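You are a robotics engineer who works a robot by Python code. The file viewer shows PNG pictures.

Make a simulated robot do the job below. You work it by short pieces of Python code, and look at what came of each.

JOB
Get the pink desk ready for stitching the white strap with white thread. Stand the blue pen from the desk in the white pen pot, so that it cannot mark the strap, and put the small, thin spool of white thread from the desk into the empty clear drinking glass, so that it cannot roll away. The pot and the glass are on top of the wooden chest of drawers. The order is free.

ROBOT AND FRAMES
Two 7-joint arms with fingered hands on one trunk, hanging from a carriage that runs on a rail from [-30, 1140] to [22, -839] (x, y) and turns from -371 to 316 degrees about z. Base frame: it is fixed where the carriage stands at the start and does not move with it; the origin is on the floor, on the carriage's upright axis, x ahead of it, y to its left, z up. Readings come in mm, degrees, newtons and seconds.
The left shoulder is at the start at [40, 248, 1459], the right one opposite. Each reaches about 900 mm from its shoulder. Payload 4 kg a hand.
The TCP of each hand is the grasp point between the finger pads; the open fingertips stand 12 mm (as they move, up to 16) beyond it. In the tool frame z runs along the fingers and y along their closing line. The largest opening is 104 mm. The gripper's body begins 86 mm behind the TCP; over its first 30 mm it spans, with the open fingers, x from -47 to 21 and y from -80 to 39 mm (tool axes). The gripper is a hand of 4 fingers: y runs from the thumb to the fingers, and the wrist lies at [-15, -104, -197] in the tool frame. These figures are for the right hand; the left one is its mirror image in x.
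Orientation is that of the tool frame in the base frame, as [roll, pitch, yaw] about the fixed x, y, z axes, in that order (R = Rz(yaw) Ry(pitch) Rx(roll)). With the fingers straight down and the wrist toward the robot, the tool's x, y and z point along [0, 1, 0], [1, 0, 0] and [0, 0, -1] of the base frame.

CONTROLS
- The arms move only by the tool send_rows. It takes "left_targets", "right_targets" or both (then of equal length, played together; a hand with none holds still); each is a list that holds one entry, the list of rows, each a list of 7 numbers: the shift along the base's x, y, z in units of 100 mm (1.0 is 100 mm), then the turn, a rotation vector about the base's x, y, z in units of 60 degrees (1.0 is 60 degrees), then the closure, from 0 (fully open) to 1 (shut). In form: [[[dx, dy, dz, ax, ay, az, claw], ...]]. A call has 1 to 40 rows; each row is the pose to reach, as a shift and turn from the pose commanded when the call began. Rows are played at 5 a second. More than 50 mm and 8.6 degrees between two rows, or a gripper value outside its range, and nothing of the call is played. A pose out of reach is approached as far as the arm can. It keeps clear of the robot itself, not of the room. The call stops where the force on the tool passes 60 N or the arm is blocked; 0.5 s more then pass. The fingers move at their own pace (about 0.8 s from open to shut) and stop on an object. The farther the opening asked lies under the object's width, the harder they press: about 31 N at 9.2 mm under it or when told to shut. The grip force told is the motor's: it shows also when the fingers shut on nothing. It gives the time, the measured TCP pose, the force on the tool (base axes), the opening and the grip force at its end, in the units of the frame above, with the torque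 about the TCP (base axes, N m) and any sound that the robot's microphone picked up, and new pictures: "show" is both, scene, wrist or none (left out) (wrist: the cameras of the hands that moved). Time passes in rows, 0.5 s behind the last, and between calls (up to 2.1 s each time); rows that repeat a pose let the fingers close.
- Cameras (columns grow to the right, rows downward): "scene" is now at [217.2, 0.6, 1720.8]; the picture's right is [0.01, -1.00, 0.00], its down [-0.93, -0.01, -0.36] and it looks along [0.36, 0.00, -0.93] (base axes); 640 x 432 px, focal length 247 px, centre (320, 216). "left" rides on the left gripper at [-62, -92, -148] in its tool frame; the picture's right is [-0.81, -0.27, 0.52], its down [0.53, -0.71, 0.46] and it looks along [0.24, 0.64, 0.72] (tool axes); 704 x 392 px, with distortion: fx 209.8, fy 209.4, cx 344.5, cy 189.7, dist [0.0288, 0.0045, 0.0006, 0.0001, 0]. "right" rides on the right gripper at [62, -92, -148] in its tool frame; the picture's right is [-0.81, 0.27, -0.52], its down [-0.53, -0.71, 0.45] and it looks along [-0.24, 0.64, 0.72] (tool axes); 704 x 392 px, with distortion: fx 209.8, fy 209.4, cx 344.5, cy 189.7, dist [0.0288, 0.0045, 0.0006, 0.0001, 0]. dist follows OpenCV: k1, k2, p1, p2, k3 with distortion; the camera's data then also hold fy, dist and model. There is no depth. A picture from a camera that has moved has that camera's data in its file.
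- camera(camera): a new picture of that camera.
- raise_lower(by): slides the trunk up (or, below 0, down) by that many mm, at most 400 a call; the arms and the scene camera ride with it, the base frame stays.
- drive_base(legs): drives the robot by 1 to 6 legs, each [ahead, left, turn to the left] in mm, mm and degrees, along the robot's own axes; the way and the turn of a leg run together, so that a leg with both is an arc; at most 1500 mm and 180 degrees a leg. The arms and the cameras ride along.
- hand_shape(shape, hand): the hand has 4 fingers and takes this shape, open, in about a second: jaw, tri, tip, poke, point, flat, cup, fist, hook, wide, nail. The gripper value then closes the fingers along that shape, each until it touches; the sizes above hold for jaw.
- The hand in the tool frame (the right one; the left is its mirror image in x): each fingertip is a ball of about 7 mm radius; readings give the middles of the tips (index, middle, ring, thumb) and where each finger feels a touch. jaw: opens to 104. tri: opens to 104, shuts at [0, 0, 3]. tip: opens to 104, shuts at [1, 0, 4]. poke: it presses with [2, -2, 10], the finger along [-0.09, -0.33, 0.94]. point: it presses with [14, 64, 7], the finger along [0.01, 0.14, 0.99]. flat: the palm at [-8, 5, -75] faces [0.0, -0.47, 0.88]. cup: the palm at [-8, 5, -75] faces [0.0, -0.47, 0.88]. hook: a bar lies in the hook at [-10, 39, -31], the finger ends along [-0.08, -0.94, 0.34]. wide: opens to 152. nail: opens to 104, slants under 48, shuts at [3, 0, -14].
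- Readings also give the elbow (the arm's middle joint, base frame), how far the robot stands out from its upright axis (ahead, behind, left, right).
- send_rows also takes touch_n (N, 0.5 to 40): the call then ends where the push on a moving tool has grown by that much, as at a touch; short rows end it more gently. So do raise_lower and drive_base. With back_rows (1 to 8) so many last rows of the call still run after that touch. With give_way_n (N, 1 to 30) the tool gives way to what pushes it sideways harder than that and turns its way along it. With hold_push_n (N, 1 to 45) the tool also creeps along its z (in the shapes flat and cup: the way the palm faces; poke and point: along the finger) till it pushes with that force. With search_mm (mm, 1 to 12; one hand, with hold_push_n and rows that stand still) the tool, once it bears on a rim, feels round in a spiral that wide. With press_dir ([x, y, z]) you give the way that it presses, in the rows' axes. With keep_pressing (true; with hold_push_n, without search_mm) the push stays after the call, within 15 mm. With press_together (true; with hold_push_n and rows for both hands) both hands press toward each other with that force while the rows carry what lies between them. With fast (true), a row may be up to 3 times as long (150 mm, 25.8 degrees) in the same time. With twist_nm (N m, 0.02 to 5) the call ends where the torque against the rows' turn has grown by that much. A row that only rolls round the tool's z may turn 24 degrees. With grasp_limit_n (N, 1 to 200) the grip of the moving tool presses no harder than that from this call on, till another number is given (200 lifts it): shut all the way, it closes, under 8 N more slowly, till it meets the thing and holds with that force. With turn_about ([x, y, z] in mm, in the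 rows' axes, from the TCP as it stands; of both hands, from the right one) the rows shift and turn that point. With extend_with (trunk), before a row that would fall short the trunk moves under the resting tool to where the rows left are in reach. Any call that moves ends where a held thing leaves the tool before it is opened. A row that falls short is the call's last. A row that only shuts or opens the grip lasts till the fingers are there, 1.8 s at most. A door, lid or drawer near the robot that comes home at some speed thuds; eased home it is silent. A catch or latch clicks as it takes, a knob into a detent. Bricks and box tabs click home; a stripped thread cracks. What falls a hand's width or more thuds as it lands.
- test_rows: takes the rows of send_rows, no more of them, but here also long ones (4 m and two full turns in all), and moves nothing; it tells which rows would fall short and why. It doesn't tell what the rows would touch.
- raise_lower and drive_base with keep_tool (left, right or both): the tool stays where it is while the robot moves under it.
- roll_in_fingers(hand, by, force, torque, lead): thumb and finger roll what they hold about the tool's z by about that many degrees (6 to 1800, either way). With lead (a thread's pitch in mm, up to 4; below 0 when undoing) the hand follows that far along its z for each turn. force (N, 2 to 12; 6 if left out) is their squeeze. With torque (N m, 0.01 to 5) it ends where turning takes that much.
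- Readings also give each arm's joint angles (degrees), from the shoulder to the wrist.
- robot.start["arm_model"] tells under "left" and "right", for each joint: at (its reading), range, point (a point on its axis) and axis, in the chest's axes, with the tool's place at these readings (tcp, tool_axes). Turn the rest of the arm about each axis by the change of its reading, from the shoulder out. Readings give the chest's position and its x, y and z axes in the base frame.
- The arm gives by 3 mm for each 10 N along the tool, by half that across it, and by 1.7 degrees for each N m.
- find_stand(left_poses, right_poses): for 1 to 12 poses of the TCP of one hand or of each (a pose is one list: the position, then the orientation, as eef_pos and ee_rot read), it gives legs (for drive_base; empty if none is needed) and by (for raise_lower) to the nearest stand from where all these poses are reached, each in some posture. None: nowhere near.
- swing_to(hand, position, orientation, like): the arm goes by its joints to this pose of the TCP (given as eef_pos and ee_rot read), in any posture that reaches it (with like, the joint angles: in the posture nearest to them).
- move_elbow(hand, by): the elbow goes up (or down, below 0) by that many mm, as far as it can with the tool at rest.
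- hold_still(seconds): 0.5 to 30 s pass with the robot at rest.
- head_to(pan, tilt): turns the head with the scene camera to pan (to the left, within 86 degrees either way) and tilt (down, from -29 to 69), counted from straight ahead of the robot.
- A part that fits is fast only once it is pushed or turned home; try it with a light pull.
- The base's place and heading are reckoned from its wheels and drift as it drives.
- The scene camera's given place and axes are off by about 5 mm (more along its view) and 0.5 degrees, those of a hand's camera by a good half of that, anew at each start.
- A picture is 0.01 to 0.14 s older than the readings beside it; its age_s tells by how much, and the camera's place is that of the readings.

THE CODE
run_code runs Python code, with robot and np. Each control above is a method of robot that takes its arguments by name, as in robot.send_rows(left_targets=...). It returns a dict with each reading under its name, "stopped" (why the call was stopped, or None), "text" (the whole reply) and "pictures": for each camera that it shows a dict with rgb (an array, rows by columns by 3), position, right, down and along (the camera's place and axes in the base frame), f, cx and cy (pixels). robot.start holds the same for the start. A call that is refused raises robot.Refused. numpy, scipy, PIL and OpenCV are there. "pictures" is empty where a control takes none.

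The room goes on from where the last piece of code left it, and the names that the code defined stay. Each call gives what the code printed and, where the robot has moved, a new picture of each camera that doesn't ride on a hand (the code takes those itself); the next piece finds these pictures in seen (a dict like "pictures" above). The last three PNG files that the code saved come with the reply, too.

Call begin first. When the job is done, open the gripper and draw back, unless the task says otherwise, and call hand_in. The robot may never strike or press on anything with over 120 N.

Request:
begin()

```text
The code runs in /workdir/runs/start0.
t: 0.0
left_eef_pos: [639.4, 65.6, 1178.2]
left_ee_rot: [180.0, -0.1, 90.0]
left_contact_force: [-0.1, 0.3, 0.4]
left_ft_torque: [0.0, 0.0, -0.03]
left_grip_width: 103.7
left_grip_force: 0.1
left_shape: jaw
left_fingertips: [[-5.9, 58.0, 3.5], [10.7, 58.9, 4.1], [28.3, 60.1, -0.5], [-0.1, -58.9, 2.6]]
left_joint angles: [61.2, 23.5, -64.2, 87.9, 32.4, -79.7, 55.5]
left_elbow: [316.8, 353.6, 1320.4]
right_eef_pos: [368.4, -333.6, 1150.7]
right_ee_rot: [-180.0, -0.2, 90.0]
right_contact_force: [-1.0, -0.1, 1.4]
right_ft_torque: [0.0, 0.0, 0.0]
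right_grip_width: 103.6
right_grip_force: 0.0
right_shape: jaw
right_fingertips: [[6.7, 58.4, 3.2], [-10.7, 59.1, 4.6], [-27.7, 59.0, -0.4], [0.0, -59.8, 2.9]]
right_joint angles: [-6.2, 113.4, -26.9, 143.8, 26.9, -39.3, 90.2]
right_elbow: [81.2, -552.6, 1572.1]
trunk travel left (down, up): [-581.0, 182.0]
robot x, y, heading: [-1.1, -1.3, 0.1]
stands out: [716.0, 94.0, 432.0, 633.0]
chest position: [0.2, 0.3, 1459.7]
chest axes: [[1.0, 0.0, 0.0], [0.0, 1.0, 0.0], [0.0, 0.0, 1.0]]
head pan, tilt: [0.7, 68.8]
at 0 s; pictures: scene
```

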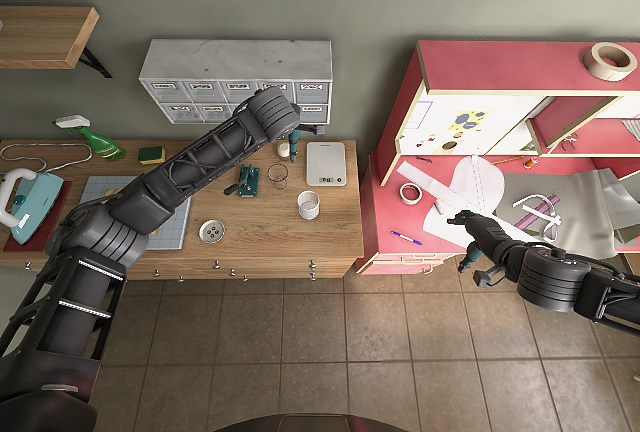

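```python
from PIL import Image
import json
s=robot.start
print(s.keys())
for k,v in s.items():
    if k not in('pictures','text'): print(k,v)
p=s['pictures']['scene']
print({k:v for k,v in p.items() if k!='rgb'})
im=Image.fromarray(p['rgb'])
im.resize((1280*3//2,864*3//2),Image.LANCZOS).save('a.png')
```

```text
dict_keys(['stopped', 'text', 't', 'left_eef_pos', 'left_ee_rot', 'left_contact_force', 'left_ft_torque', 'left_grip_width', 'left_grip_force', 'left_shape', 'left_fingertips', 'left_joint angles', 'left_elbow', 'right_eef_pos', 'right_ee_rot', 'right_contact_force', 'right_ft_torque', 'right_grip_width', 'right_grip_force', 'right_shape', 'right_fingertips', 'right_joint angles', 'right_elbow', 'trunk travel left (down, up)', 'robot x, y, heading', 'stands out', 'chest position', 'chest axes', 'head pan, tilt', 'pictures', 'arm_model'])
stopped None
t 0.0
left_eef_pos [639.4, 65.6, 1178.2]
left_ee_rot [180.0, -0.1, 90.0]
left_contact_force [-0.1, 0.3, 0.4]
left_ft_torque [0.0, 0.0, -0.03]
left_grip_width 103.7
left_grip_force 0.1
left_shape jaw
left_fingertips [[-5.9, 58.0, 3.5], [10.7, 58.9, 4.1], [28.3, 60.1, -0.5], [-0.1, -58.9, 2.6]]
left_joint angles [61.2, 23.5, -64.2, 87.9, 32.4, -79.7, 55.5]
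left_elbow [316.8, 353.6, 1320.4]
right_eef_pos [368.4, -333.6, 1150.7]
right_ee_rot [-180.0, -0.2, 90.0]
right_contact_force [-1.0, -0.1, 1.4]
right_ft_torque [0.0, 0.0, 0.0]
right_grip_width 103.6
right_grip_force 0.0
right_shape jaw
right_fingertips [[6.7, 58.4, 3.2], [-10.7, 59.1, 4.6], [-27.7, 59.0, -0.4], [0.0, -59.8, 2.9]]
right_joint angles [-6.2, 113.4, -26.9, 143.8, 26.9, -39.3, 90.2]
right_elbow [81.2, -552.6, 1572.1]
trunk travel left (down, up) [-581.0, 182.0]
robot x, y, heading [-1.1, -1.3, 0.1]
stands out [716.0, 94.0, 432.0, 633.0]
chest position [0.2, 0.3, 1459.7]
chest axes [[1.0, 0.0, 0.0], [0.0, 1.0, 0.0], [0.0, 0.0, 1.0]]
head pan, tilt [0.7, 68.8]
arm_model {'left': {'at': [61.16, 23.52, -64.16, 87.92, 32.39, -79.7, 55.48], 'range': [[-66.0, 170.0], [-23.0, 147.0], [-147.0, 147.0], [2.0, 144.0], [-164.0, 164.0], [-115.0, 115.0], [-172.0, 172.0]], 'point': [[40.0, 176.5, 0.0], [40.0, 248.3, 0.0], [118.2, 287.1, -43.0], [316.8, 352.4, -137.1], [403.2, 274.4, -129.3], [535.5, 80.7, -83.3], [568.6, 80.8, -127.2]], 'axis': [[0.0, -1.0, 0.0], [0.4824, 0.0, 0.876], [-0.8032, -0.399, 0.4423], [-0.2818, -0.3997, -0.8723], [-0.5536, 0.8102, -0.1924], [-0.6577, -0.5671, -0.4958], [-0.6016, -0.0007, 0.7988]], 'slides': [False, False, False, False, False, False, False], 'tcp': [639.9, 65.9, -280.6], 'tool_axes': [[-0.0008, 1.0, 0.0003], [1.0, 0.0008, -0.0003], [-0.0003, 0.0003, -1.0]]}, 'right': {'at': [-6.2, 113.41, -26.88, 143.77, 26.95, -39.28, 90.24], 'range': [[-66.0, 170.0], [-23.0, 147.0], [-147.0, 147.0], [2.0, 144.0], [-164.0, 164.0], [-115.0, 115.0], [-172.0, 172.0]], 'point': [[40.0, -176.5, 0.0], [40.0, -248.3, 0.0], [44.2, -337.6, 38.5], [79.8, -551.6, 112.5], [153.6, -501.4, 37.4], [264.3, -349.8, -110.6], [297.3, -349.7, -154.5]], 'axis': [[0.0,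 -1.0, 0.0], [-0.9941, 0.0, 0.108], [0.0429, -0.9177, 0.395], [0.5378, 0.3544, 0.7649], [0.463, 0.6341, -0.6193], [0.7987, 0.0044, 0.6017], [0.6017, 0.0013, -0.7987]], 'slides': [False, False, False, False, False, False, False], 'tcp': [368.6, -334.5, -307.9], 'tool_axes': [[-0.0009, 1.0, 0.0009], [1.0, 0.0009, -0.0002], [-0.0002, 0.0009, -1.0]]}}
{'position': array([2.1720e+02, 6.0000e-01, 1.7208e+03]), 'right': array([ 0.0118, -0.9999,  0.    ]), 'down': array([-0.932 , -0.011 , -0.3624]), 'along': array([ 0.3623,  0.0043, -0.932 ]), 'f': 247.2, 'cx': 320.0, 'cy': 216.0, 'age_s': 0.023}
at 0 s; pictures: a.png
```

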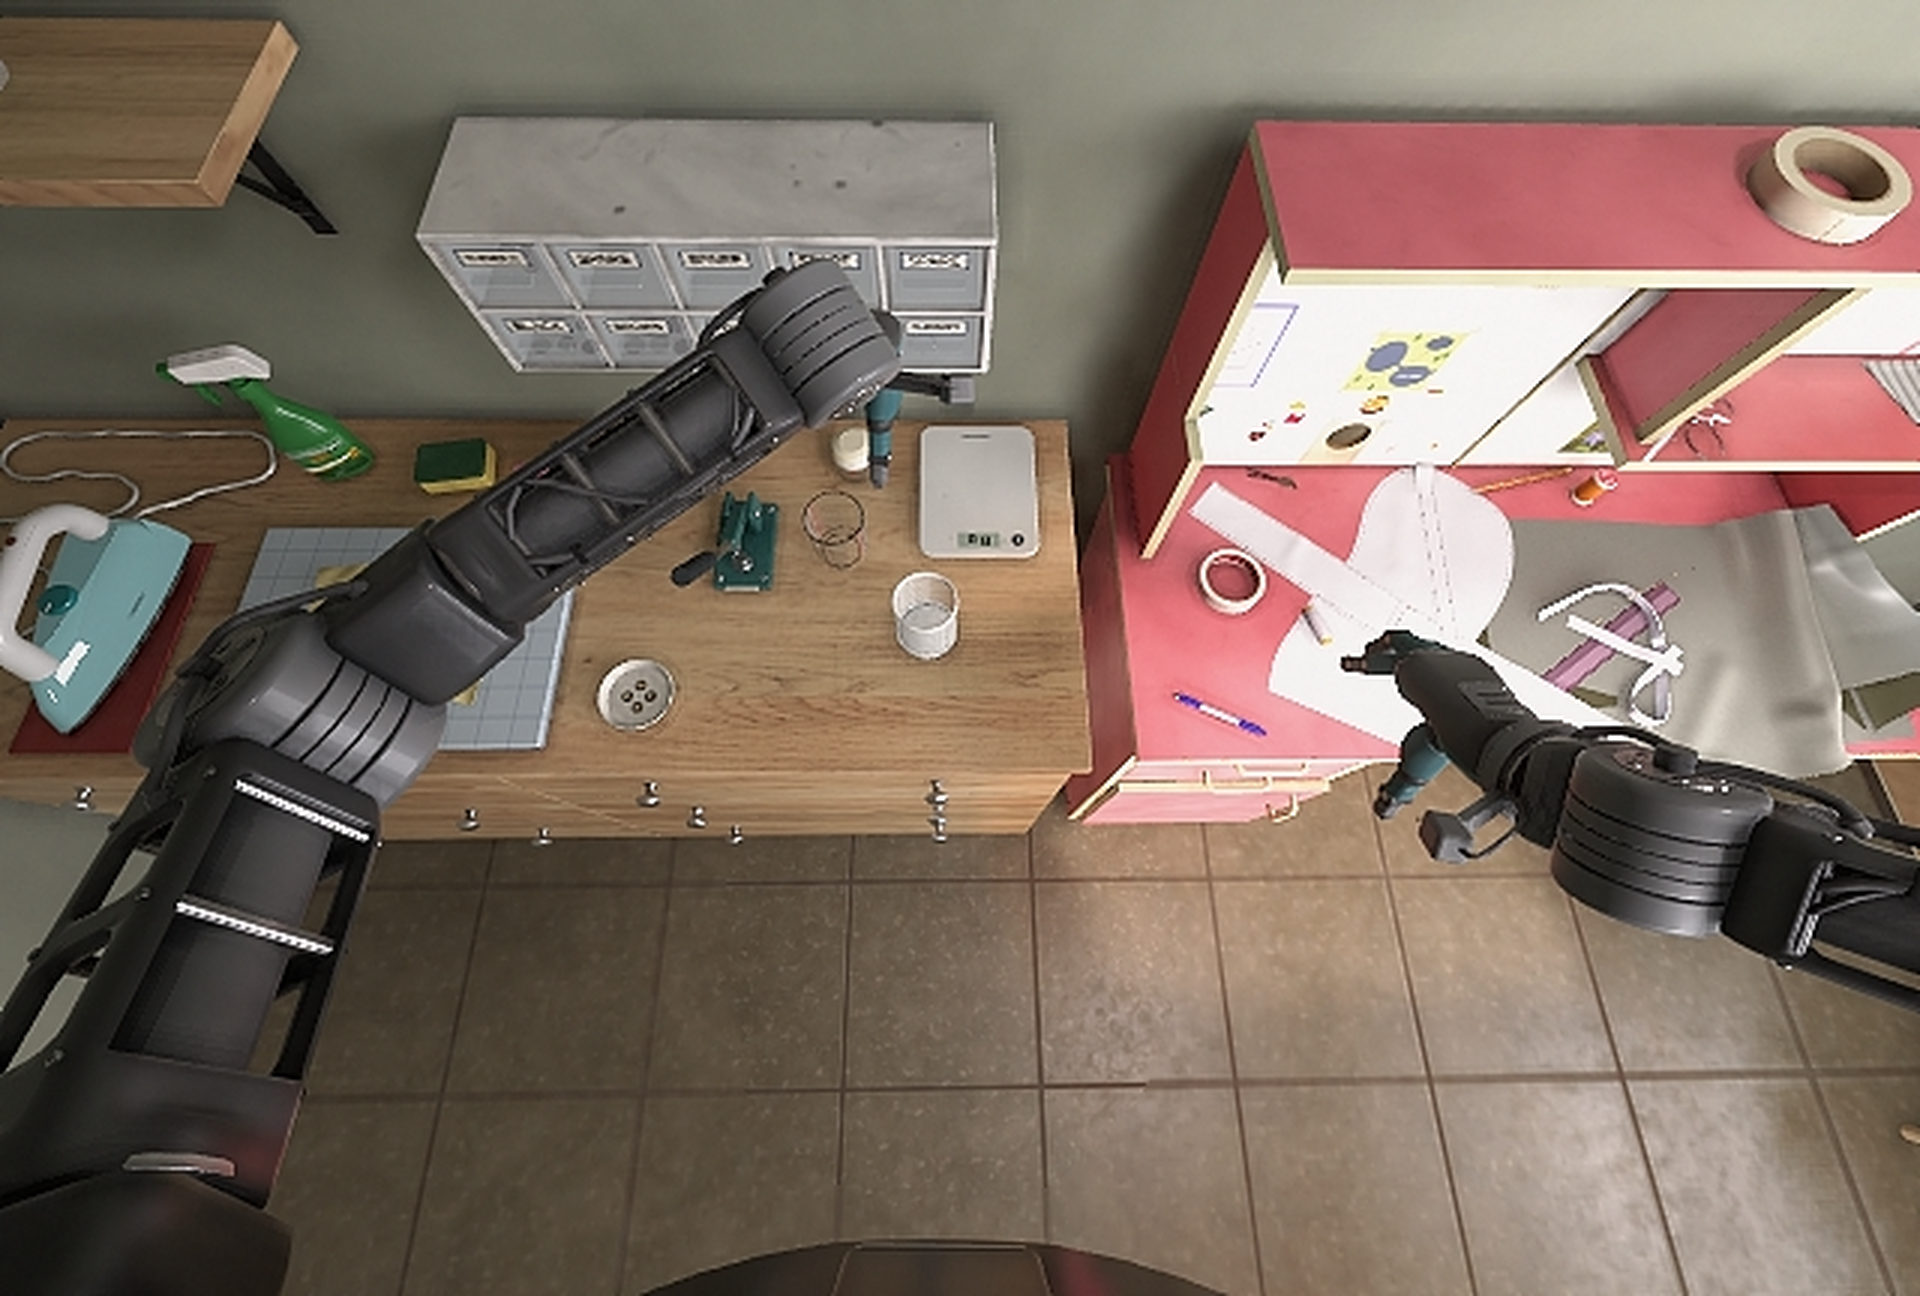

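```python
import cv2
from scipy.spatial.transform import Rotation as Rot
np.set_printoptions(precision=2,suppress=True)
def save(p,name,scale=2,crop=None):
    im=Image.fromarray(p['rgb'])
    if crop: im=im.crop(crop)
    im.resize((int(im.width*scale),int(im.height*scale)),Image.LANCZOS).save(name)
def cam(c):
    r=robot.camera(camera=c); return r['pictures'][c]
def ray(p,u,v):
    if 'dist' in p:
        K=np.array([[p.get('fx',p['f']),0,p['cx']],[0,p.get('fy',p['f']),p['cy']],[0,0,1]])
        x,y=cv2.undistortPoints(np.array([[[u,v]]],float),K,np.array(p['dist'],float))[0,0]
    else:
        x=(u-p['cx'])/p['f'];y=(v-p['cy'])/p['f']
    d=np.array(p['along'])+x*np.array(p['right'])+y*np.array(p['down'])
    return np.array(p['position'],float),d/np.linalg.norm(d)
def onz(p,u,v,z):
    o,d=ray(p,u,v); return o+d*(z-o[2])/d[2]
def proj(p,P):
    q=np.array(P,float)-np.array(p['position'])
    c=np.array([q@p['right'],q@p['down'],q@p['along']])
    if 'dist' in p:
        K=np.array([[p.get('fx',p['f']),0,p['cx']],[0,p.get('fy',p['f']),p['cy']],[0,0,1]])
        return cv2.projectPoints(c.reshape(1,1,3),np.zeros(3),np.zeros(3),K,np.array(p['dist'],float))[0][0,0]
    return np.array([p['cx']+p['f']*c[0]/c[2],p['cy']+p['f']*c[1]/c[2]])
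def tri(obs):
    A=np.zeros((3,3));b=np.zeros(3);rs=[]
    for p,u,v in obs:
        o,d=ray(p,u,v);M=np.eye(3)-np.outer(d,d);A+=M;b+=M@o;rs.append((o,M))
    X=np.linalg.solve(A,b)
    return X,[round(float(np.linalg.norm(M@(X-o))),1) for o,M in rs]
S0=s['pictures']['scene']
L0=cam('left');R0=cam('right')
print({k:v for k,v in L0.items() if k!='rgb'});print({k:v for k,v in R0.items() if k!='rgb'})
save(L0,'l.png');save(R0,'r.png');save(S0,'s.png',6,(350,130,570,270))
```

```text
{'position': array([ 547.8,    4.6, 1327. ]), 'right': array([-0.27, -0.81, -0.52]), 'down': array([-0.72,  0.53, -0.45]), 'along': array([ 0.64,  0.25, -0.73]), 'f': 209.8, 'cx': 344.5, 'cy': 189.7, 'fy': 209.4, 'dist': array([0.03, 0.  , 0.  , 0.  , 0.  ]), 'model': 'radial', 'age_s': 0.028}
{'position': array([ 276.1, -272.4, 1299.6]), 'right': array([ 0.28, -0.81,  0.52]), 'down': array([-0.71, -0.53, -0.46]), 'along': array([ 0.64, -0.24, -0.73]), 'f': 209.8, 'cx': 344.5, 'cy': 189.7, 'fy': 209.4, 'dist': array([0.03, 0.  , 0.  , 0.  , 0.  ]), 'model': 'radial', 'age_s': 0.032}
at 0 s; pictures: l.png, r.png, s.png
```

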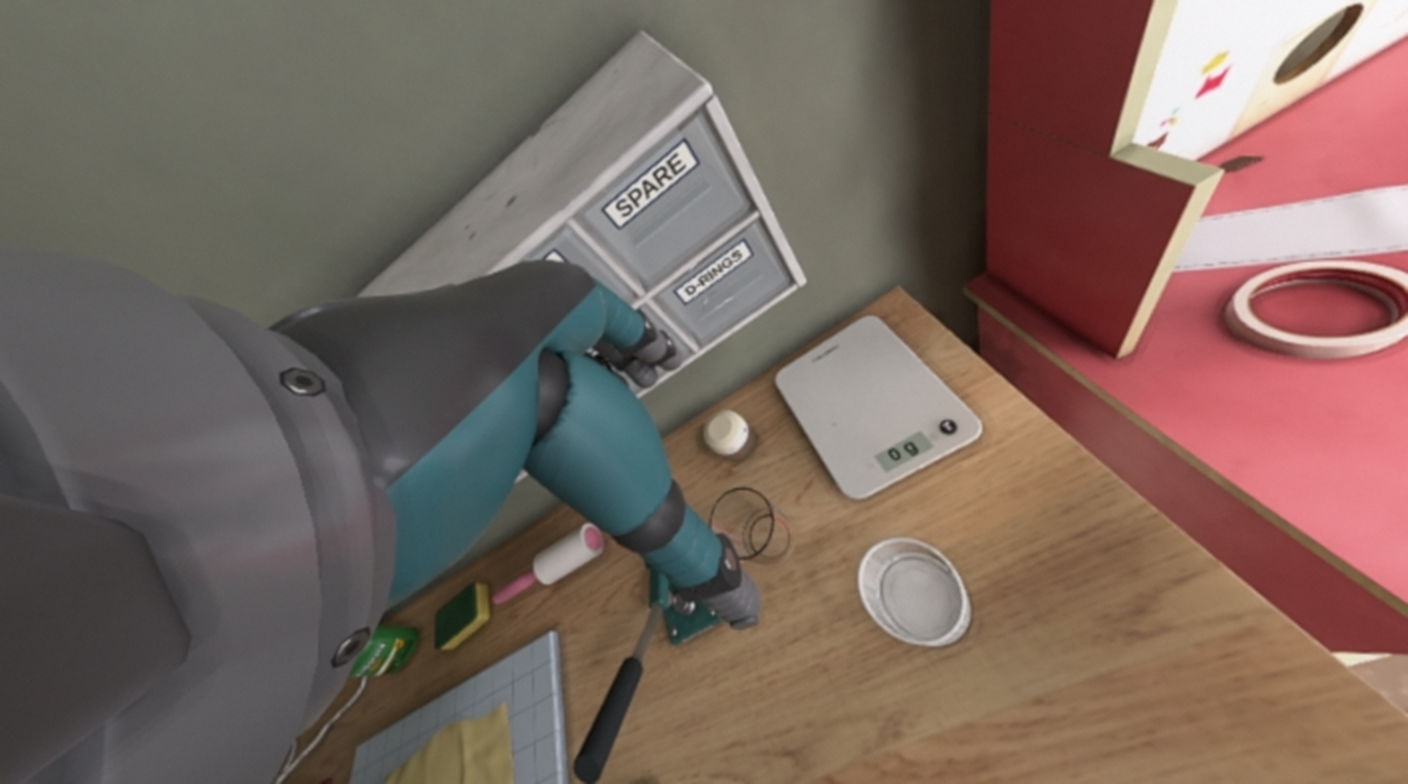

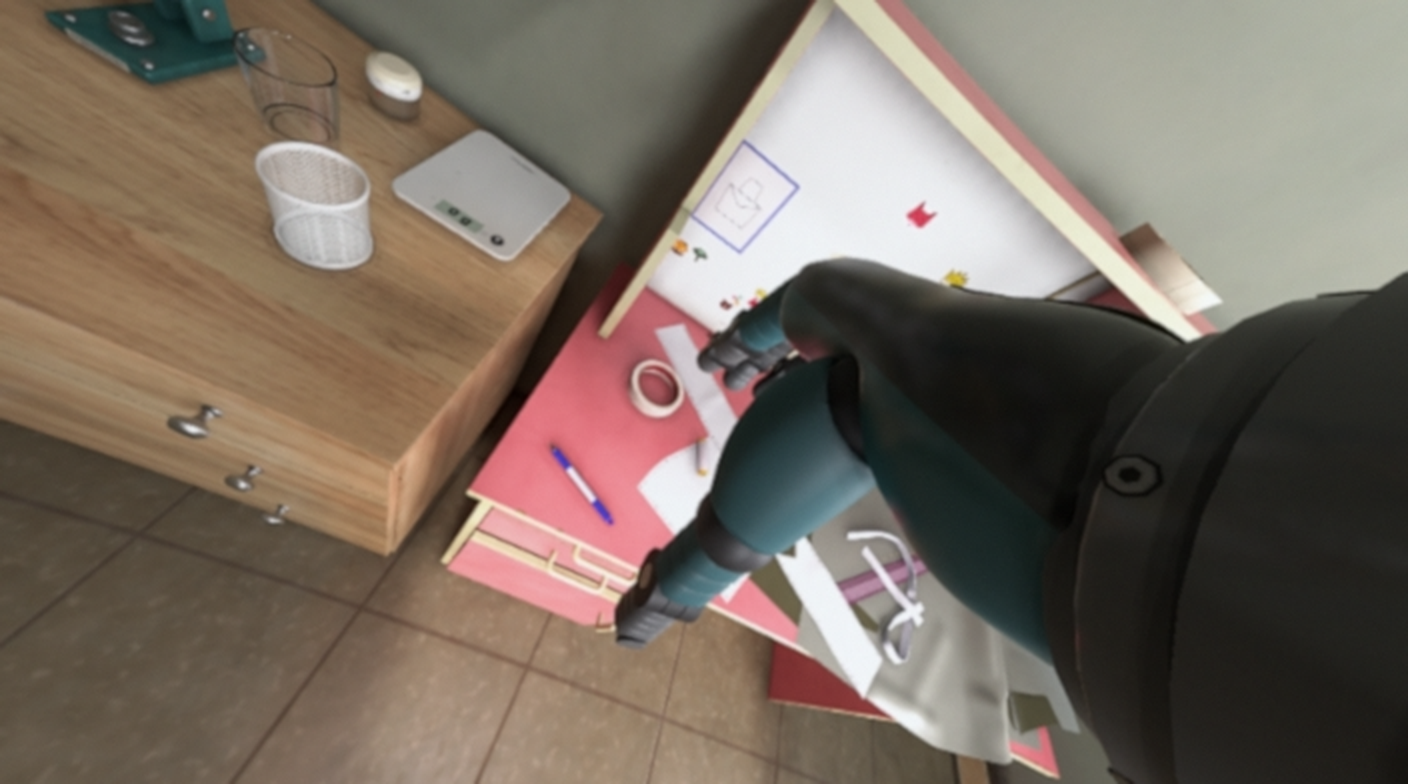

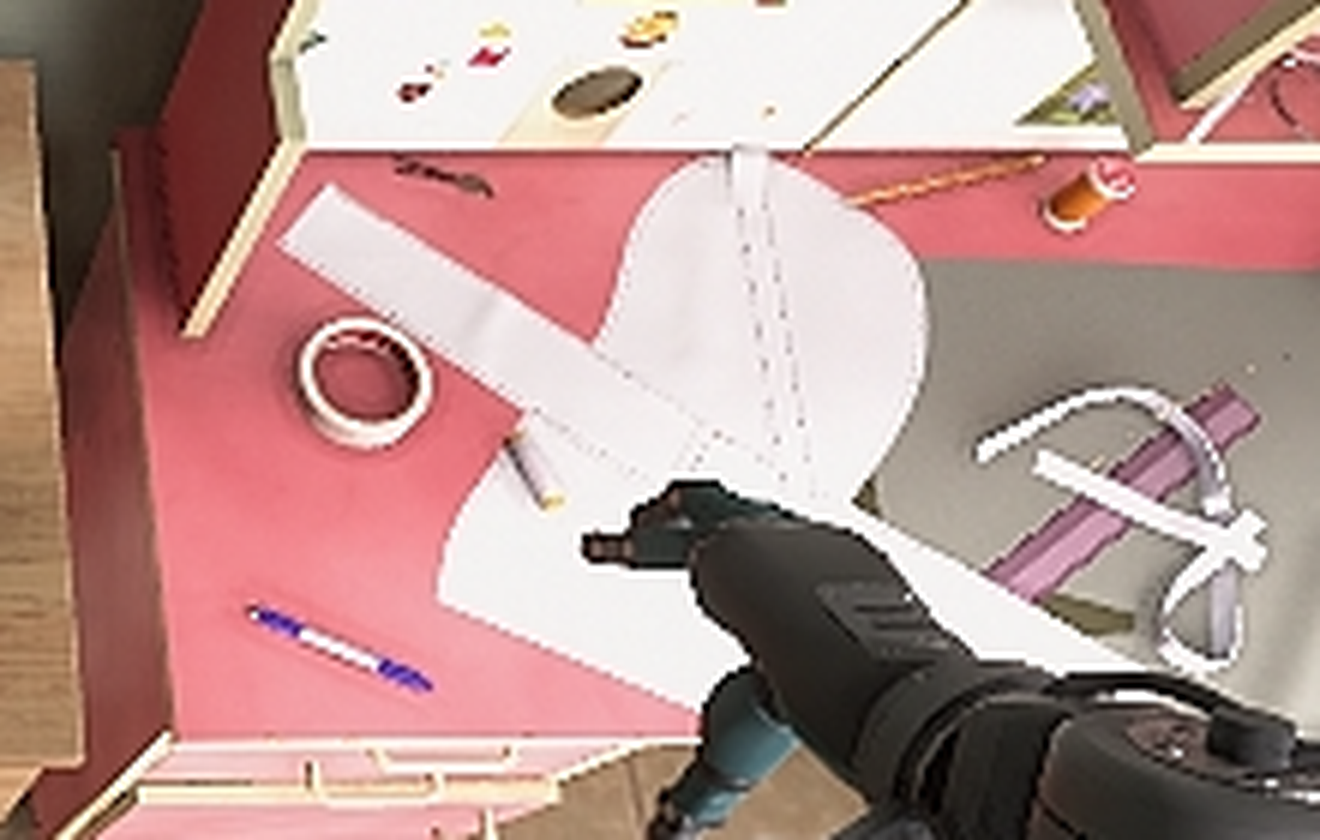

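```python
def sc(u,v): return (S0,u/6+350-.5,v/6+130-.5)
def sa(u,v): return (S0,u/3-.5,v/3-.5)
def h2(p,u,v): return (p,u/2-.5,v/2-.5)
for n,o in dict(pentip=[sc(250,610),h2(R0,553,446)],penend=[sc(432,688),h2(R0,611,523)],
 sp1=[sc(518,437),h2(R0,702,440)],sp2=[sc(553,502),h2(R0,702,472)],
 deskc=[sc(170,733),h2(R0,468,492)],chestc=[sa(1090,770),h2(R0,392,463)],chestb=[sa(1067,421),h2(R0,603,213),h2(L0,899,286)],
 potrim=[sa(926,600),h2(L0,915,592),h2(R0,313,175)],potbot=[sa(928,630),h2(L0,918,598),h2(R0,324,240)],
 glassrim=[sa(834,517),h2(L0,742,523),h2(R0,286,58)],glassbot=[sa(843,546),h2(L0,766,538),h2(R0,302,125)],
 side=[sc(192,335),h2(R0,605,337),h2(L0,1124,356)],tape=[sc(365,377),h2(R0,657,385)],
 cabtop=[sa(997,240),h2(L0,711,88)],cabbot=[sa(990,371),h2(L0,805,283)],
 ).items():
    print(n,*tri(o))
```

```text
pentip [ 554.61 -309.34  686.92] [3.4, 3.4]
penend [ 507.48 -450.53  648.29] [3.1, 3.1]
sp1 [ 679.65 -515.73  724.12] [8.9, 8.9]
sp2 [ 635.21 -542.23  706.1 ] [8.6, 8.6]
deskc [ 461.46 -248.41  655.99] [5.1, 5.1]
chestc [ 425.71 -167.43  744.32] [1.3, 1.3]
chestb [ 959.97 -160.3   786.42] [7.5, 4.5, 3.8]
potrim [602.57  41.58 883.44] [9.2, 7.8, 2.6]
potbot [607.52  46.53 780.5 ] [5.7, 4.9, 1.9]
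glassrim [727.54 168.42 873.7 ] [6.8, 7.4, 0.8]
glassbot [729.73 170.29 790.91] [6.3, 5.8, 1.6]
side [ 749.57 -280.67  737.1 ] [11.5, 8.1, 4.9]
tape [ 723.97 -402.26  731.63] [6.3, 6.3]
cabtop [ 807.43  -28.55 1226.88] [4.1, 4.1]
cabbot [ 771.69  -24.12 1098.11] [2.7, 2.7]
at 0 s; pictures: none, as the robot has not moved
```

```python
r=robot.head_to(pan=-50,tilt=50);S1=r['pictures']['scene'];save(S1,'s1.png',3)
r=robot.head_to(pan=-15,tilt=55);S2=r['pictures']['scene'];save(S2,'s2.png',3)
print(r['text'])
```

```text
t: 3.0
left_eef_pos: [639.4, 65.6, 1178.2]
left_ee_rot: [180.0, -0.1, 90.0]
left_contact_force: [0.7, -0.6, 0.6]
left_ft_torque: [0.0, -0.01, 0.0]
left_grip_width: 103.7
left_grip_force: 0.0
left_shape: jaw
left_fingertips: [[-5.9, 58.0, 3.5], [10.7, 58.9, 4.1], [28.3, 60.1, -0.5], [-0.1, -58.9, 2.6]]
left_joint angles: [61.2, 23.5, -64.2, 87.9, 32.4, -79.7, 55.5]
left_elbow: [316.8, 353.6, 1320.4]
right_eef_pos: [368.4, -333.6, 1150.7]
right_ee_rot: [-180.0, -0.2, 90.0]
right_contact_force: [0.0, -0.6, 0.3]
right_ft_torque: [0.0, -0.02, 0.01]
right_grip_width: 103.6
right_grip_force: 0.0
right_shape: jaw
right_fingertips: [[6.7, 58.4, 3.2], [-10.7, 59.1, 4.6], [-27.7, 59.0, -0.4], [0.0, -59.8, 2.9]]
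right_joint angles: [-6.2, 113.4, -26.9, 143.8, 26.9, -39.3, 90.2]
right_elbow: [81.2, -552.6, 1572.1]
trunk travel left (down, up): [-581.0, 182.0]
robot x, y, heading: [-1.1, -1.3, 0.1]
stands out: [716.0, 94.0, 432.0, 633.0]
chest position: [0.2, 0.3, 1459.7]
chest axes: [[1.0, 0.0, 0.0], [0.0, 1.0, 0.0], [0.0, 0.0, 1.0]]
head pan, tilt: [-14.9, 54.9]
at 3 s; pictures: scene, s1.png, s2.png
```

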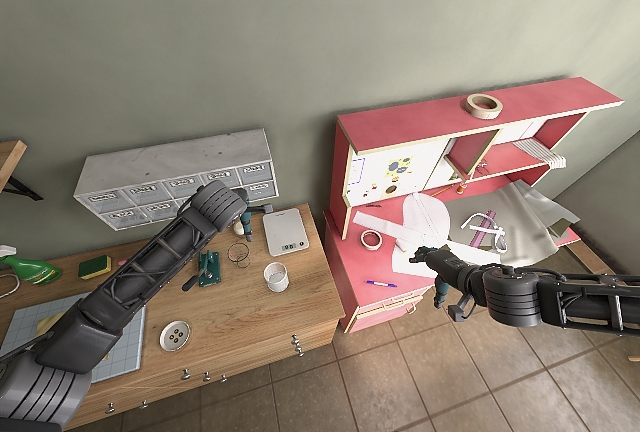

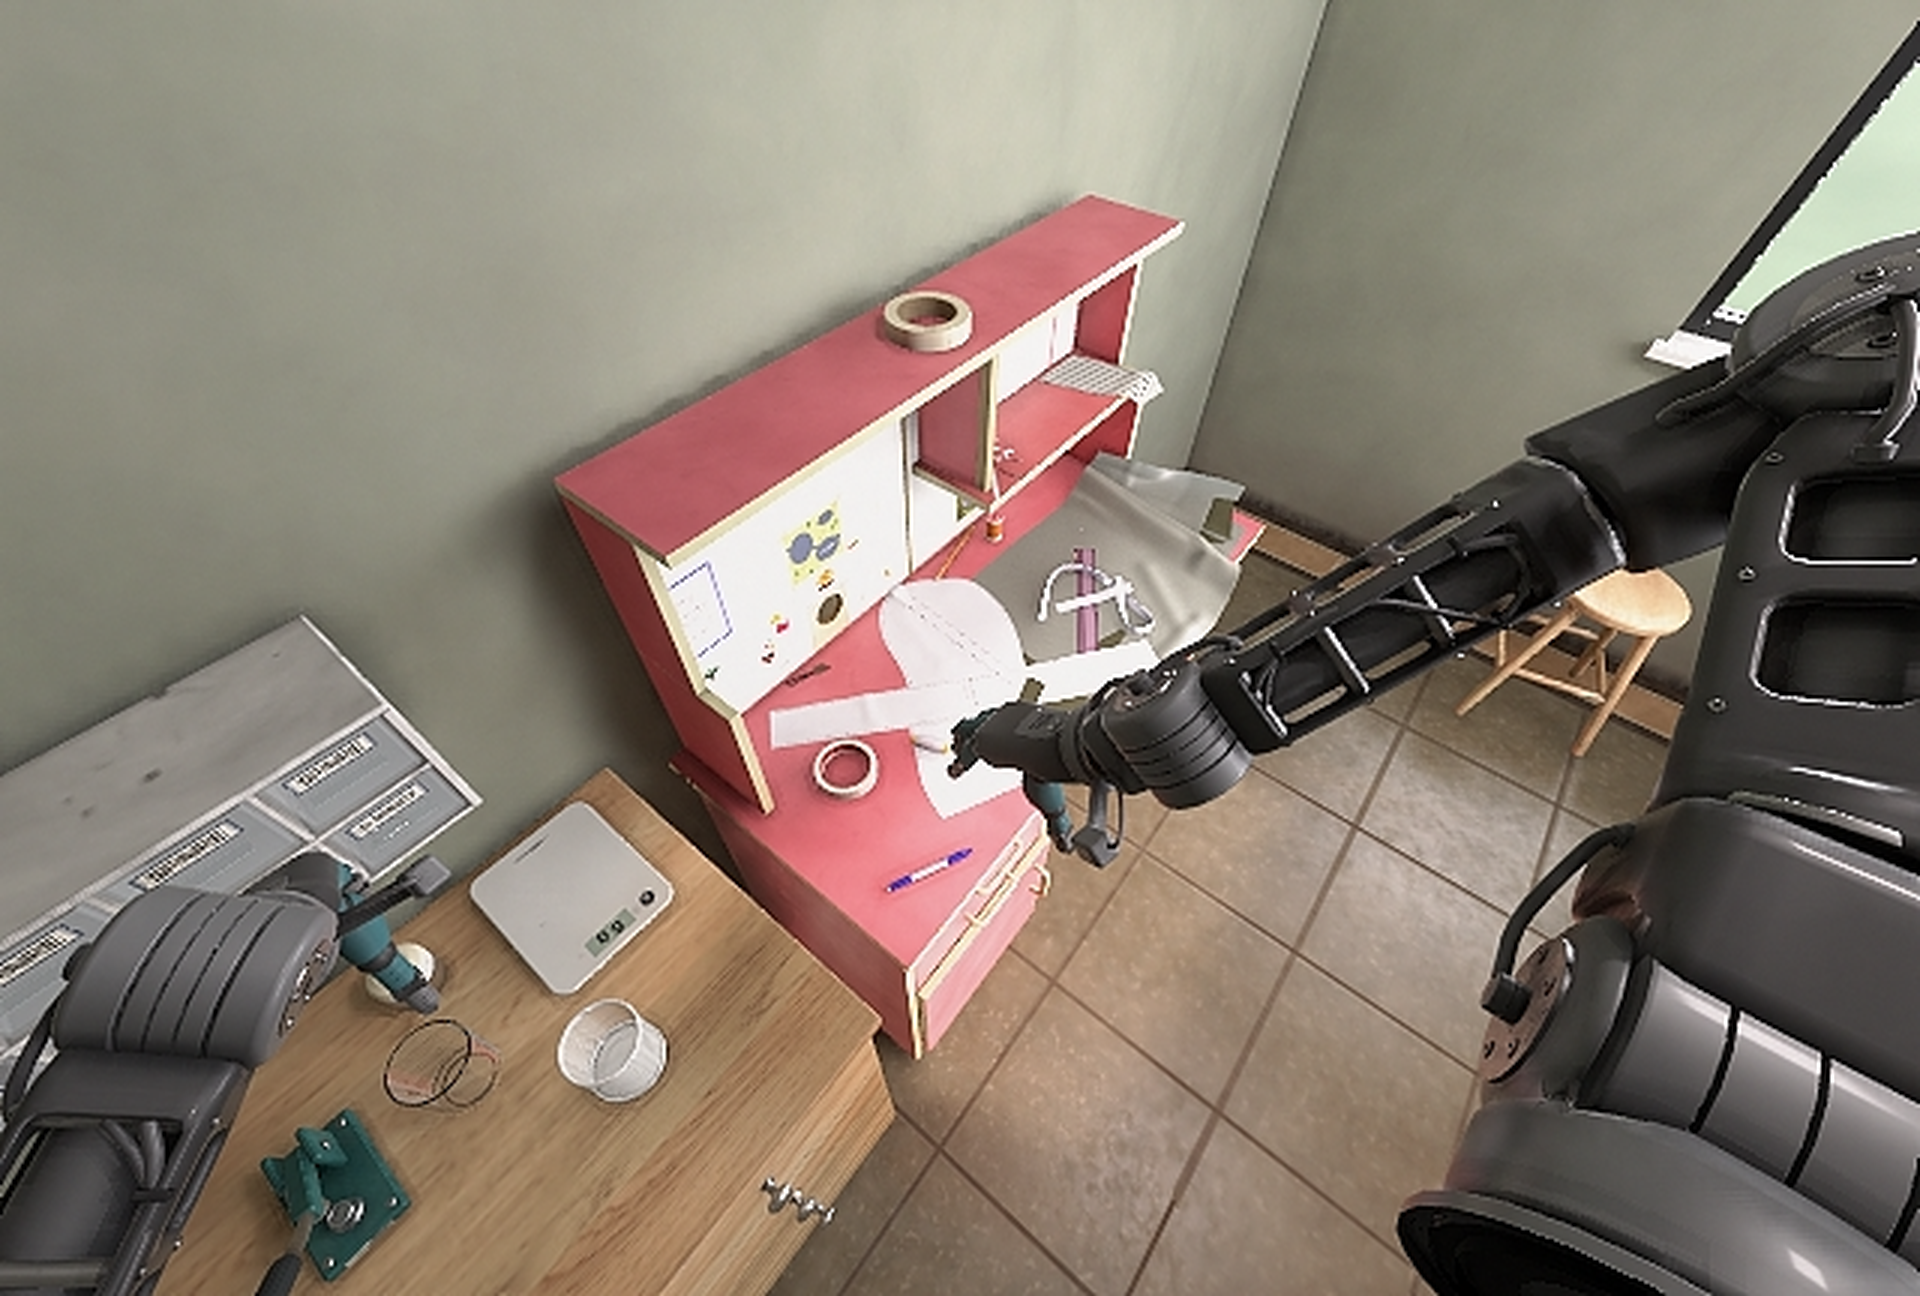

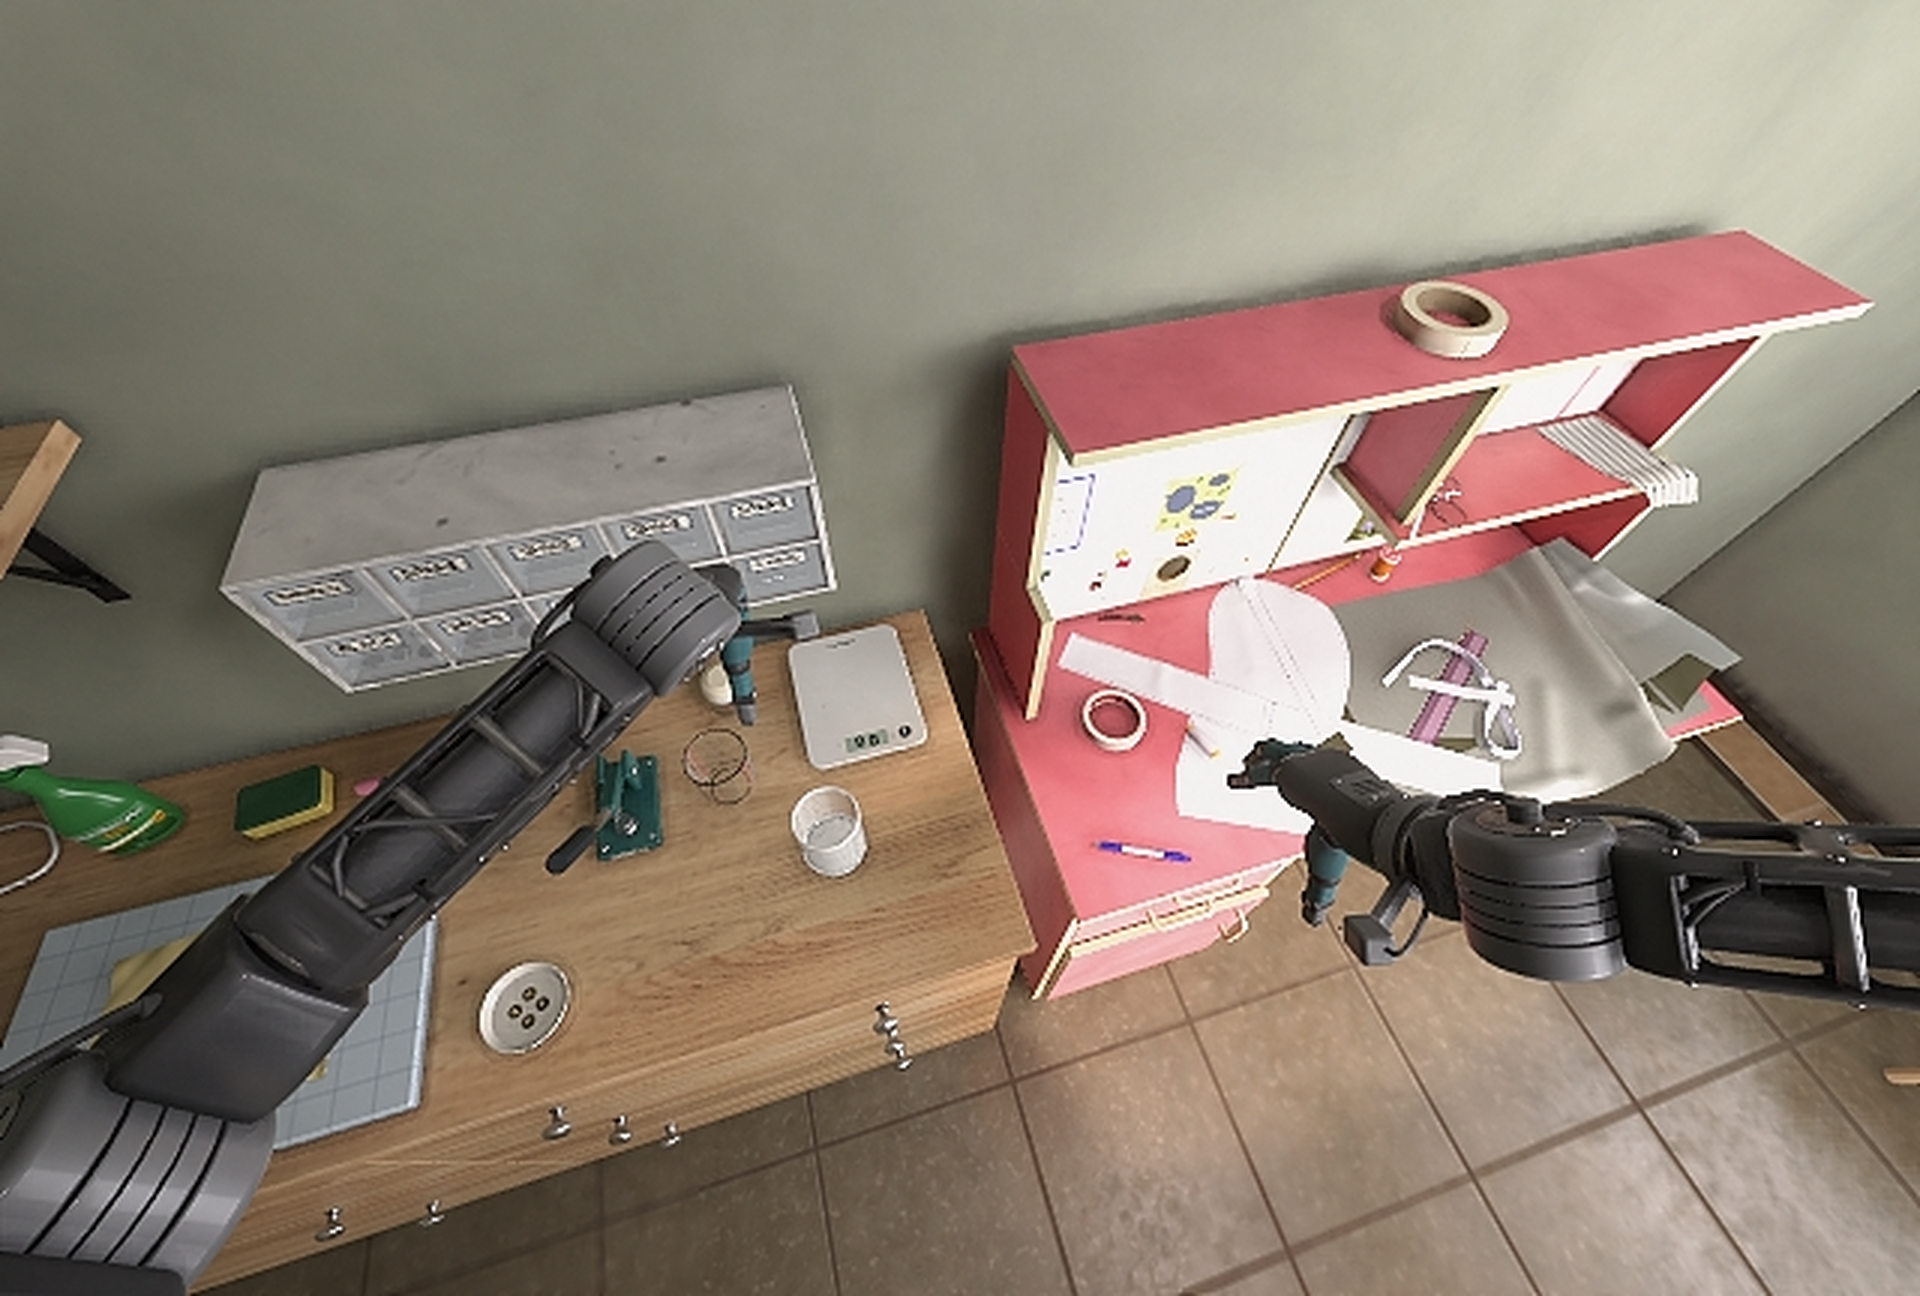

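```python
st={}
def upd(r):
    for k,v in r.items():
        if k not in('pictures','text'): st[k]=v
    return r
upd(r)
def pose(h): return np.array(st[h+'_eef_pos'],float),Rot.from_euler('xyz',st[h+'_ee_rot'],degrees=True)
def down(yaw): return Rot.from_euler('xyz',[180,0,yaw],degrees=True)
def frame(x=None,y=None,z=None):
    z=np.array(z,float);z/=np.linalg.norm(z)
    if x is not None:
        x=np.array(x,float);x-=z*(x@z);x/=np.linalg.norm(x);y=np.cross(z,x)
    else:
        y=np.array(y,float);y-=z*(y@z);y/=np.linalg.norm(y);x=np.cross(y,z)
    return Rot.from_matrix(np.c_[x,y,z])
claw={'left':0.,'right':0.}
def mkrows(h,P=None,R=None,c=None,step=30,astep=6,hold=0):
    p0,R0_=pose(h)
    d=np.zeros(3) if P is None else np.array(P,float)-p0
    w=np.zeros(3) if R is None else np.degrees((R*R0_.inv()).as_rotvec())
    c=claw[h] if c is None else c
    n=max(1,int(np.ceil(max(np.linalg.norm(d)/step,np.linalg.norm(w)/astep))))
    rows=[[*map(float,d*i/n/100),*map(float,w*i/n/60),float(c)] for i in range(1,n+1)]
    return rows+[rows[-1]]*hold
def rep(h):
    print(h,'t',st['t'],'pos',st[h+'_eef_pos'],'rot',st[h+'_ee_rot'],'F',st[h+'_contact_force'],'w',st[h+'_grip_width'],'gf',st[h+'_grip_force'],'J',st[h+'_joint angles'],'elb',st[h+'_elbow'],'stop',st['stopped'])
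def go(h,P=None,R=None,c=None,step=30,astep=6,hold=0,test=False,quiet=False,**kw):
    rows=mkrows(h,P,R,c,step,astep,hold)
    if test:
        t=robot.test_rows(**{h+'_targets':[rows]});print(t['text']);return t
    if c is not None: claw[h]=c
    r=upd(robot.send_rows(**{h+'_targets':[rows]},**kw))
    if not quiet: rep(h)
    ex=[k for k in r if k not in s and k not in('pictures',)]
    if ex: print({k:r[k] for k in ex})
    return r
def rel(h,d,**kw): return go(h,pose(h)[0]+np.array(d,float),**kw)
go('left',[380,300,1230],test=True)
r=go('left',[380,300,1230]);print(r['text'])
```

```text
left hand would fall short: row 11, 12 (row 11: joint 4 at its end (1 is at the shoulder); short by 7.0 mm and 0.0 degrees; the last pose is in reach with the trunk moved by 100.0 mm; with extend_with the robot looks for a place from which the rows are in reach)
left fingertips at the last pose, as now bent (base frame): [[438.0, 294.0, 1227.0], [439.0, 311.0, 1226.0], [440.0, 328.0, 1230.0], [321.0, 300.0, 1228.0]]
left t 5.7 pos [408.0, 275.3, 1224.7] rot [180.0, -0.1, 90.0] F [-0.9, 0.8, -0.6] w 103.5 gf 0.1 J [41.9, 85.6, -49.4, 144.0, 49.4, -69.5, 63.8] elb [87.9, 569.8, 1436.7] stop None
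{'left hand out of reach, approached as far as the arm can': 'row 11 (row 11: joint 4 at its end (1 is at the shoulder); short by 8.0 mm and 0.0 degrees)', "left joints allow a turn about the tool's z of": [230.0, 0.0]}
t: 5.7
left_eef_pos: [408.0, 275.3, 1224.7]
left_ee_rot: [180.0, -0.1, 90.0]
left_contact_force: [-0.9, 0.8, -0.6]
left_ft_torque: [0.02, 0.02, -0.03]
left_grip_width: 103.5
left_grip_force: 0.1
left_shape: jaw
left_fingertips: [[-5.9, 58.0, 3.5], [10.7, 58.9, 4.1], [28.3, 60.1, -0.5], [-0.1, -58.9, 2.6]]
left_joint angles: [41.9, 85.6, -49.4, 144.0, 49.4, -69.5, 63.8]
left_elbow: [87.9, 569.8, 1436.7]
left hand out of reach, approached as far as the arm can: row 11 (row 11: joint 4 at its end (1 is at the shoulder); short by 8.0 mm and 0.0 degrees)
right_eef_pos: [368.5, -333.8, 1150.7]
right_ee_rot: [-180.0, -0.2, 89.9]
right_contact_force: [-0.9, 0.0, 0.1]
right_ft_torque: [0.0, -0.01, -0.01]
right_grip_width: 103.6
right_grip_force: 0.0
right_shape: jaw
right_fingertips: [[6.7, 58.4, 3.2], [-10.7, 59.1, 4.6], [-27.7, 59.0, -0.4], [0.0, -59.8, 2.9]]
right_joint angles: [-6.2, 113.4, -26.9, 143.8, 27.0, -39.2, 90.3]
right_elbow: [81.2, -552.6, 1572.1]
left joints allow a turn about the tool's z of: [230.0, 0.0]
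trunk travel left (down, up): [-581.0, 182.0]
robot x, y, heading: [-1.1, -1.3, 0.1]
stands out: [483.0, 94.0, 640.0, 633.0]
chest position: [0.2, 0.2, 1459.6]
chest axes: [[1.0, -0.0001, 0.0], [0.0001, 1.0, -0.0001], [0.0, 0.0001, 1.0]]
head pan, tilt: [-14.9, 54.9]
at 6 s; pictures: scene
```

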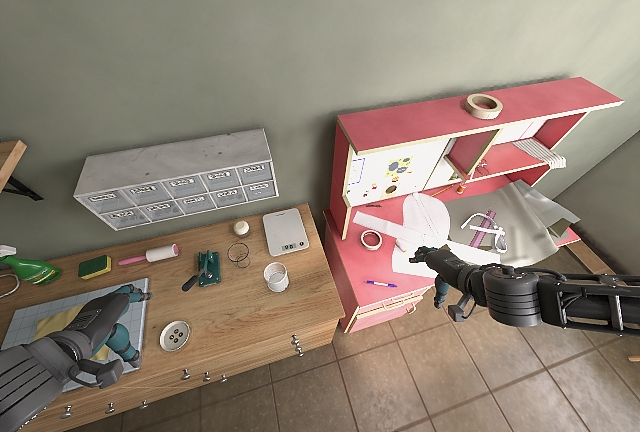

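```python
print('lever',*tri([sa(678,578),h2(L0,586,775)]))
print('hutch',onz(S0,1285/3,272/3,1250))
print(robot.find_stand(right_poses=[[530,-370,705,180,0,66],[650,-520,705,180,0,120]])['text'])
print(robot.find_stand(right_poses=[[530,-370,705,180,0,66]])['text'])
for z in (690,710,730):
    print(z,[onz(*sc(u,v),z) for u,v in[(250,610),(432,688),(518,437),(553,502)]])
```

```text
lever [ 569.34  305.28 1004.33] [6.1, 6.1]
hutch [ 745.73 -268.9  1250.  ]
legs: [[3.2, -124.7, 0.0], [0.0, 0.0, 15.0]]
by: -400.0
legs: []
by: -200.0
690 [array([ 550.47, -306.44,  690.  ]), array([ 493.57, -430.99,  690.  ]), array([ 691.2 , -523.44,  690.  ]), array([ 638.02, -541.22,  690.  ])]
710 [array([ 544.  , -300.49,  710.  ]), array([ 488.21, -422.61,  710.  ]), array([ 682.  , -513.27,  710.  ]), array([ 629.86, -530.71,  710.  ])]
730 [array([ 537.54, -294.53,  730.  ]), array([ 482.84, -414.24,  730.  ]), array([ 672.81, -503.11,  730.  ]), array([ 621.69, -520.19,  730.  ])]
at 6 s; pictures: scene
```

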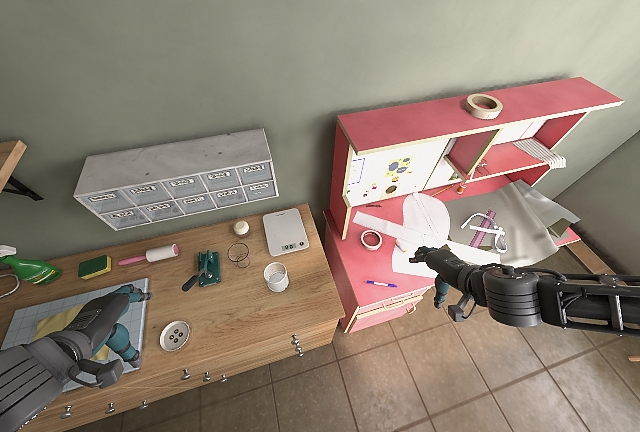

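```python
r=upd(robot.head_to(pan=70,tilt=55));save(r['pictures']['scene'],'s1.png',2)
go('left',[330,560,1300],down(120),test=True)
go('left',[280,560,1230],down(120),test=True)
r=upd(robot.head_to(pan=-15,tilt=60))
```

```text
left hand would fall short: row 1, 2, 3 (row 1: joint 4 at its end (1 is at the shoulder); short by 10.0 mm and 1.0 degrees; another posture of the arm reaches the last pose; with extend_with the robot looks for a place from which the rows are in reach)
left fingertips at the last pose, as now bent (base frame): [[383.0, 584.0, 1297.0], [376.0, 600.0, 1296.0], [368.0, 615.0, 1300.0], [279.0, 531.0, 1298.0]]
left hand would fall short: row 1, 2, 3, 4, 5, 6, 7, 8, 9, 10 (row 1: joint 4 at its end (1 is at the shoulder); short by 20.0 mm and 2.0 degrees; another posture of the arm reaches the last pose; with extend_with the robot looks for a place from which the rows are in reach)
left fingertips at the last pose, as now bent (base frame): [[333.0, 584.0, 1227.0], [326.0, 600.0, 1226.0], [318.0, 615.0, 1230.0], [229.0, 531.0, 1228.0]]
at 10 s; pictures: scene, s1.png
```

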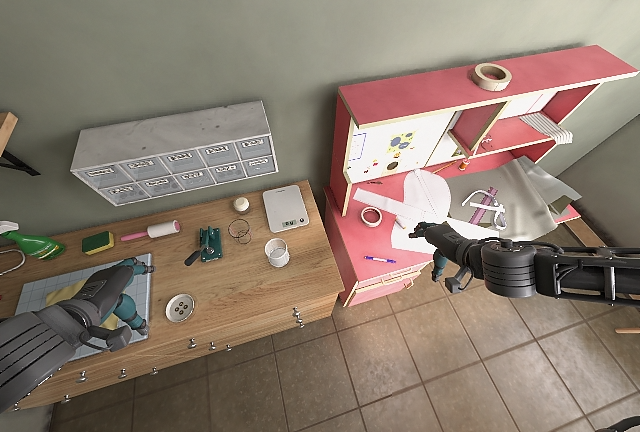

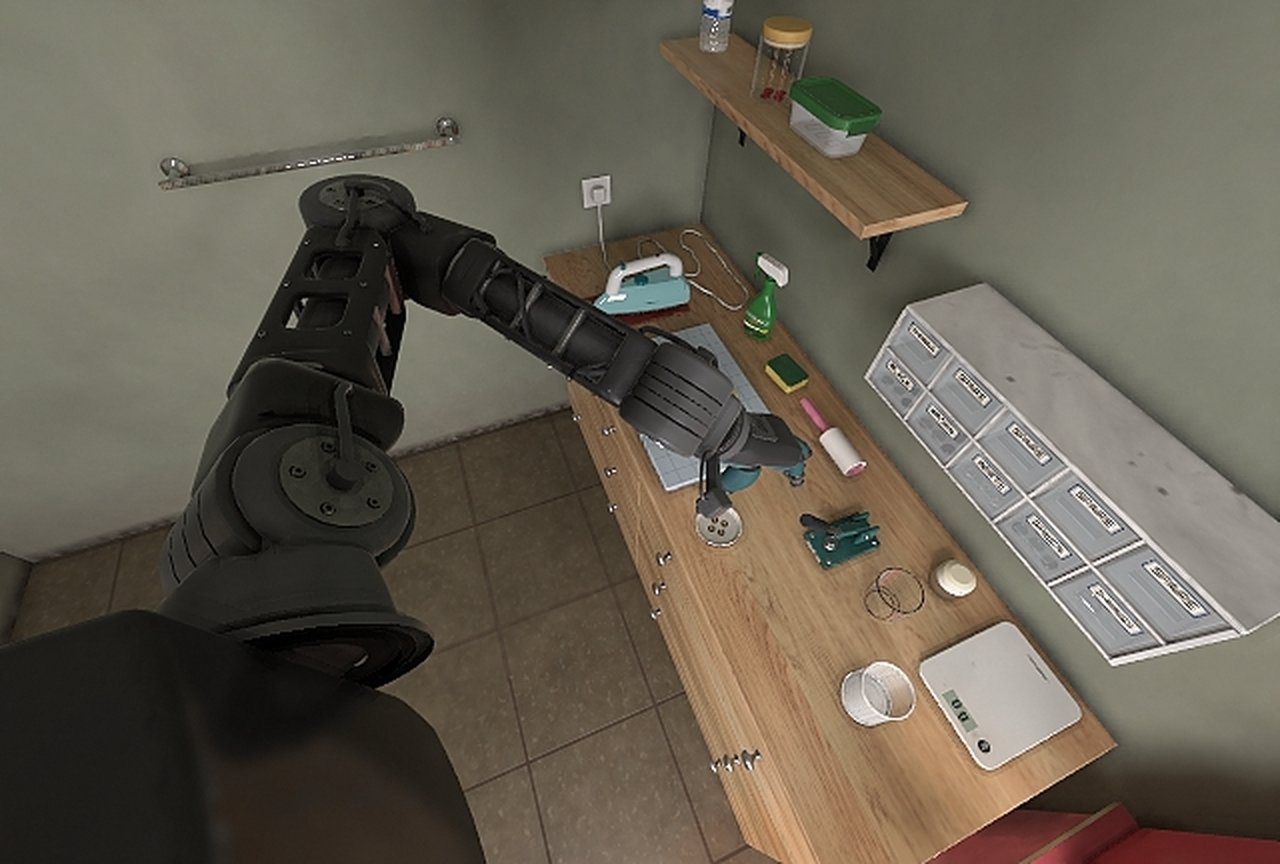

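```python
t=go('left',[380,350,1100],down(95),test=True)
if 'fall short' not in t['text'].split('\n')[0] or 'no row' in t['text'].lower():
    go('left',[380,350,1100],down(95))
    go('left',[200,520,1020],down(115),test=True)
```

```text
every row is in reach
left fingertips at the last pose, as now bent (base frame): [[439.0, 350.0, 1097.0], [438.0, 367.0, 1096.0], [438.0, 384.0, 1100.0], [321.0, 345.0, 1098.0]]
left t 11.1 pos [380.5, 349.6, 1098.9] rot [-180.0, 0.0, 95.0] F [0.8, 0.0, -0.8] w 103.5 gf 0.1 J [27.6, 94.5, -62.8, 137.2, 24.4, -48.3, 78.3] elb [50.3, 573.7, 1463.5] stop None
{"left joints allow a turn about the tool's z of": [30.0, -110.0]}
every row is in reach
left fingertips at the last pose, as now bent (base frame): [[255.0, 540.0, 1018.0], [249.0, 556.0, 1017.0], [242.0, 572.0, 1021.0], [146.0, 496.0, 1019.0]]
at 11 s; pictures: scene
```

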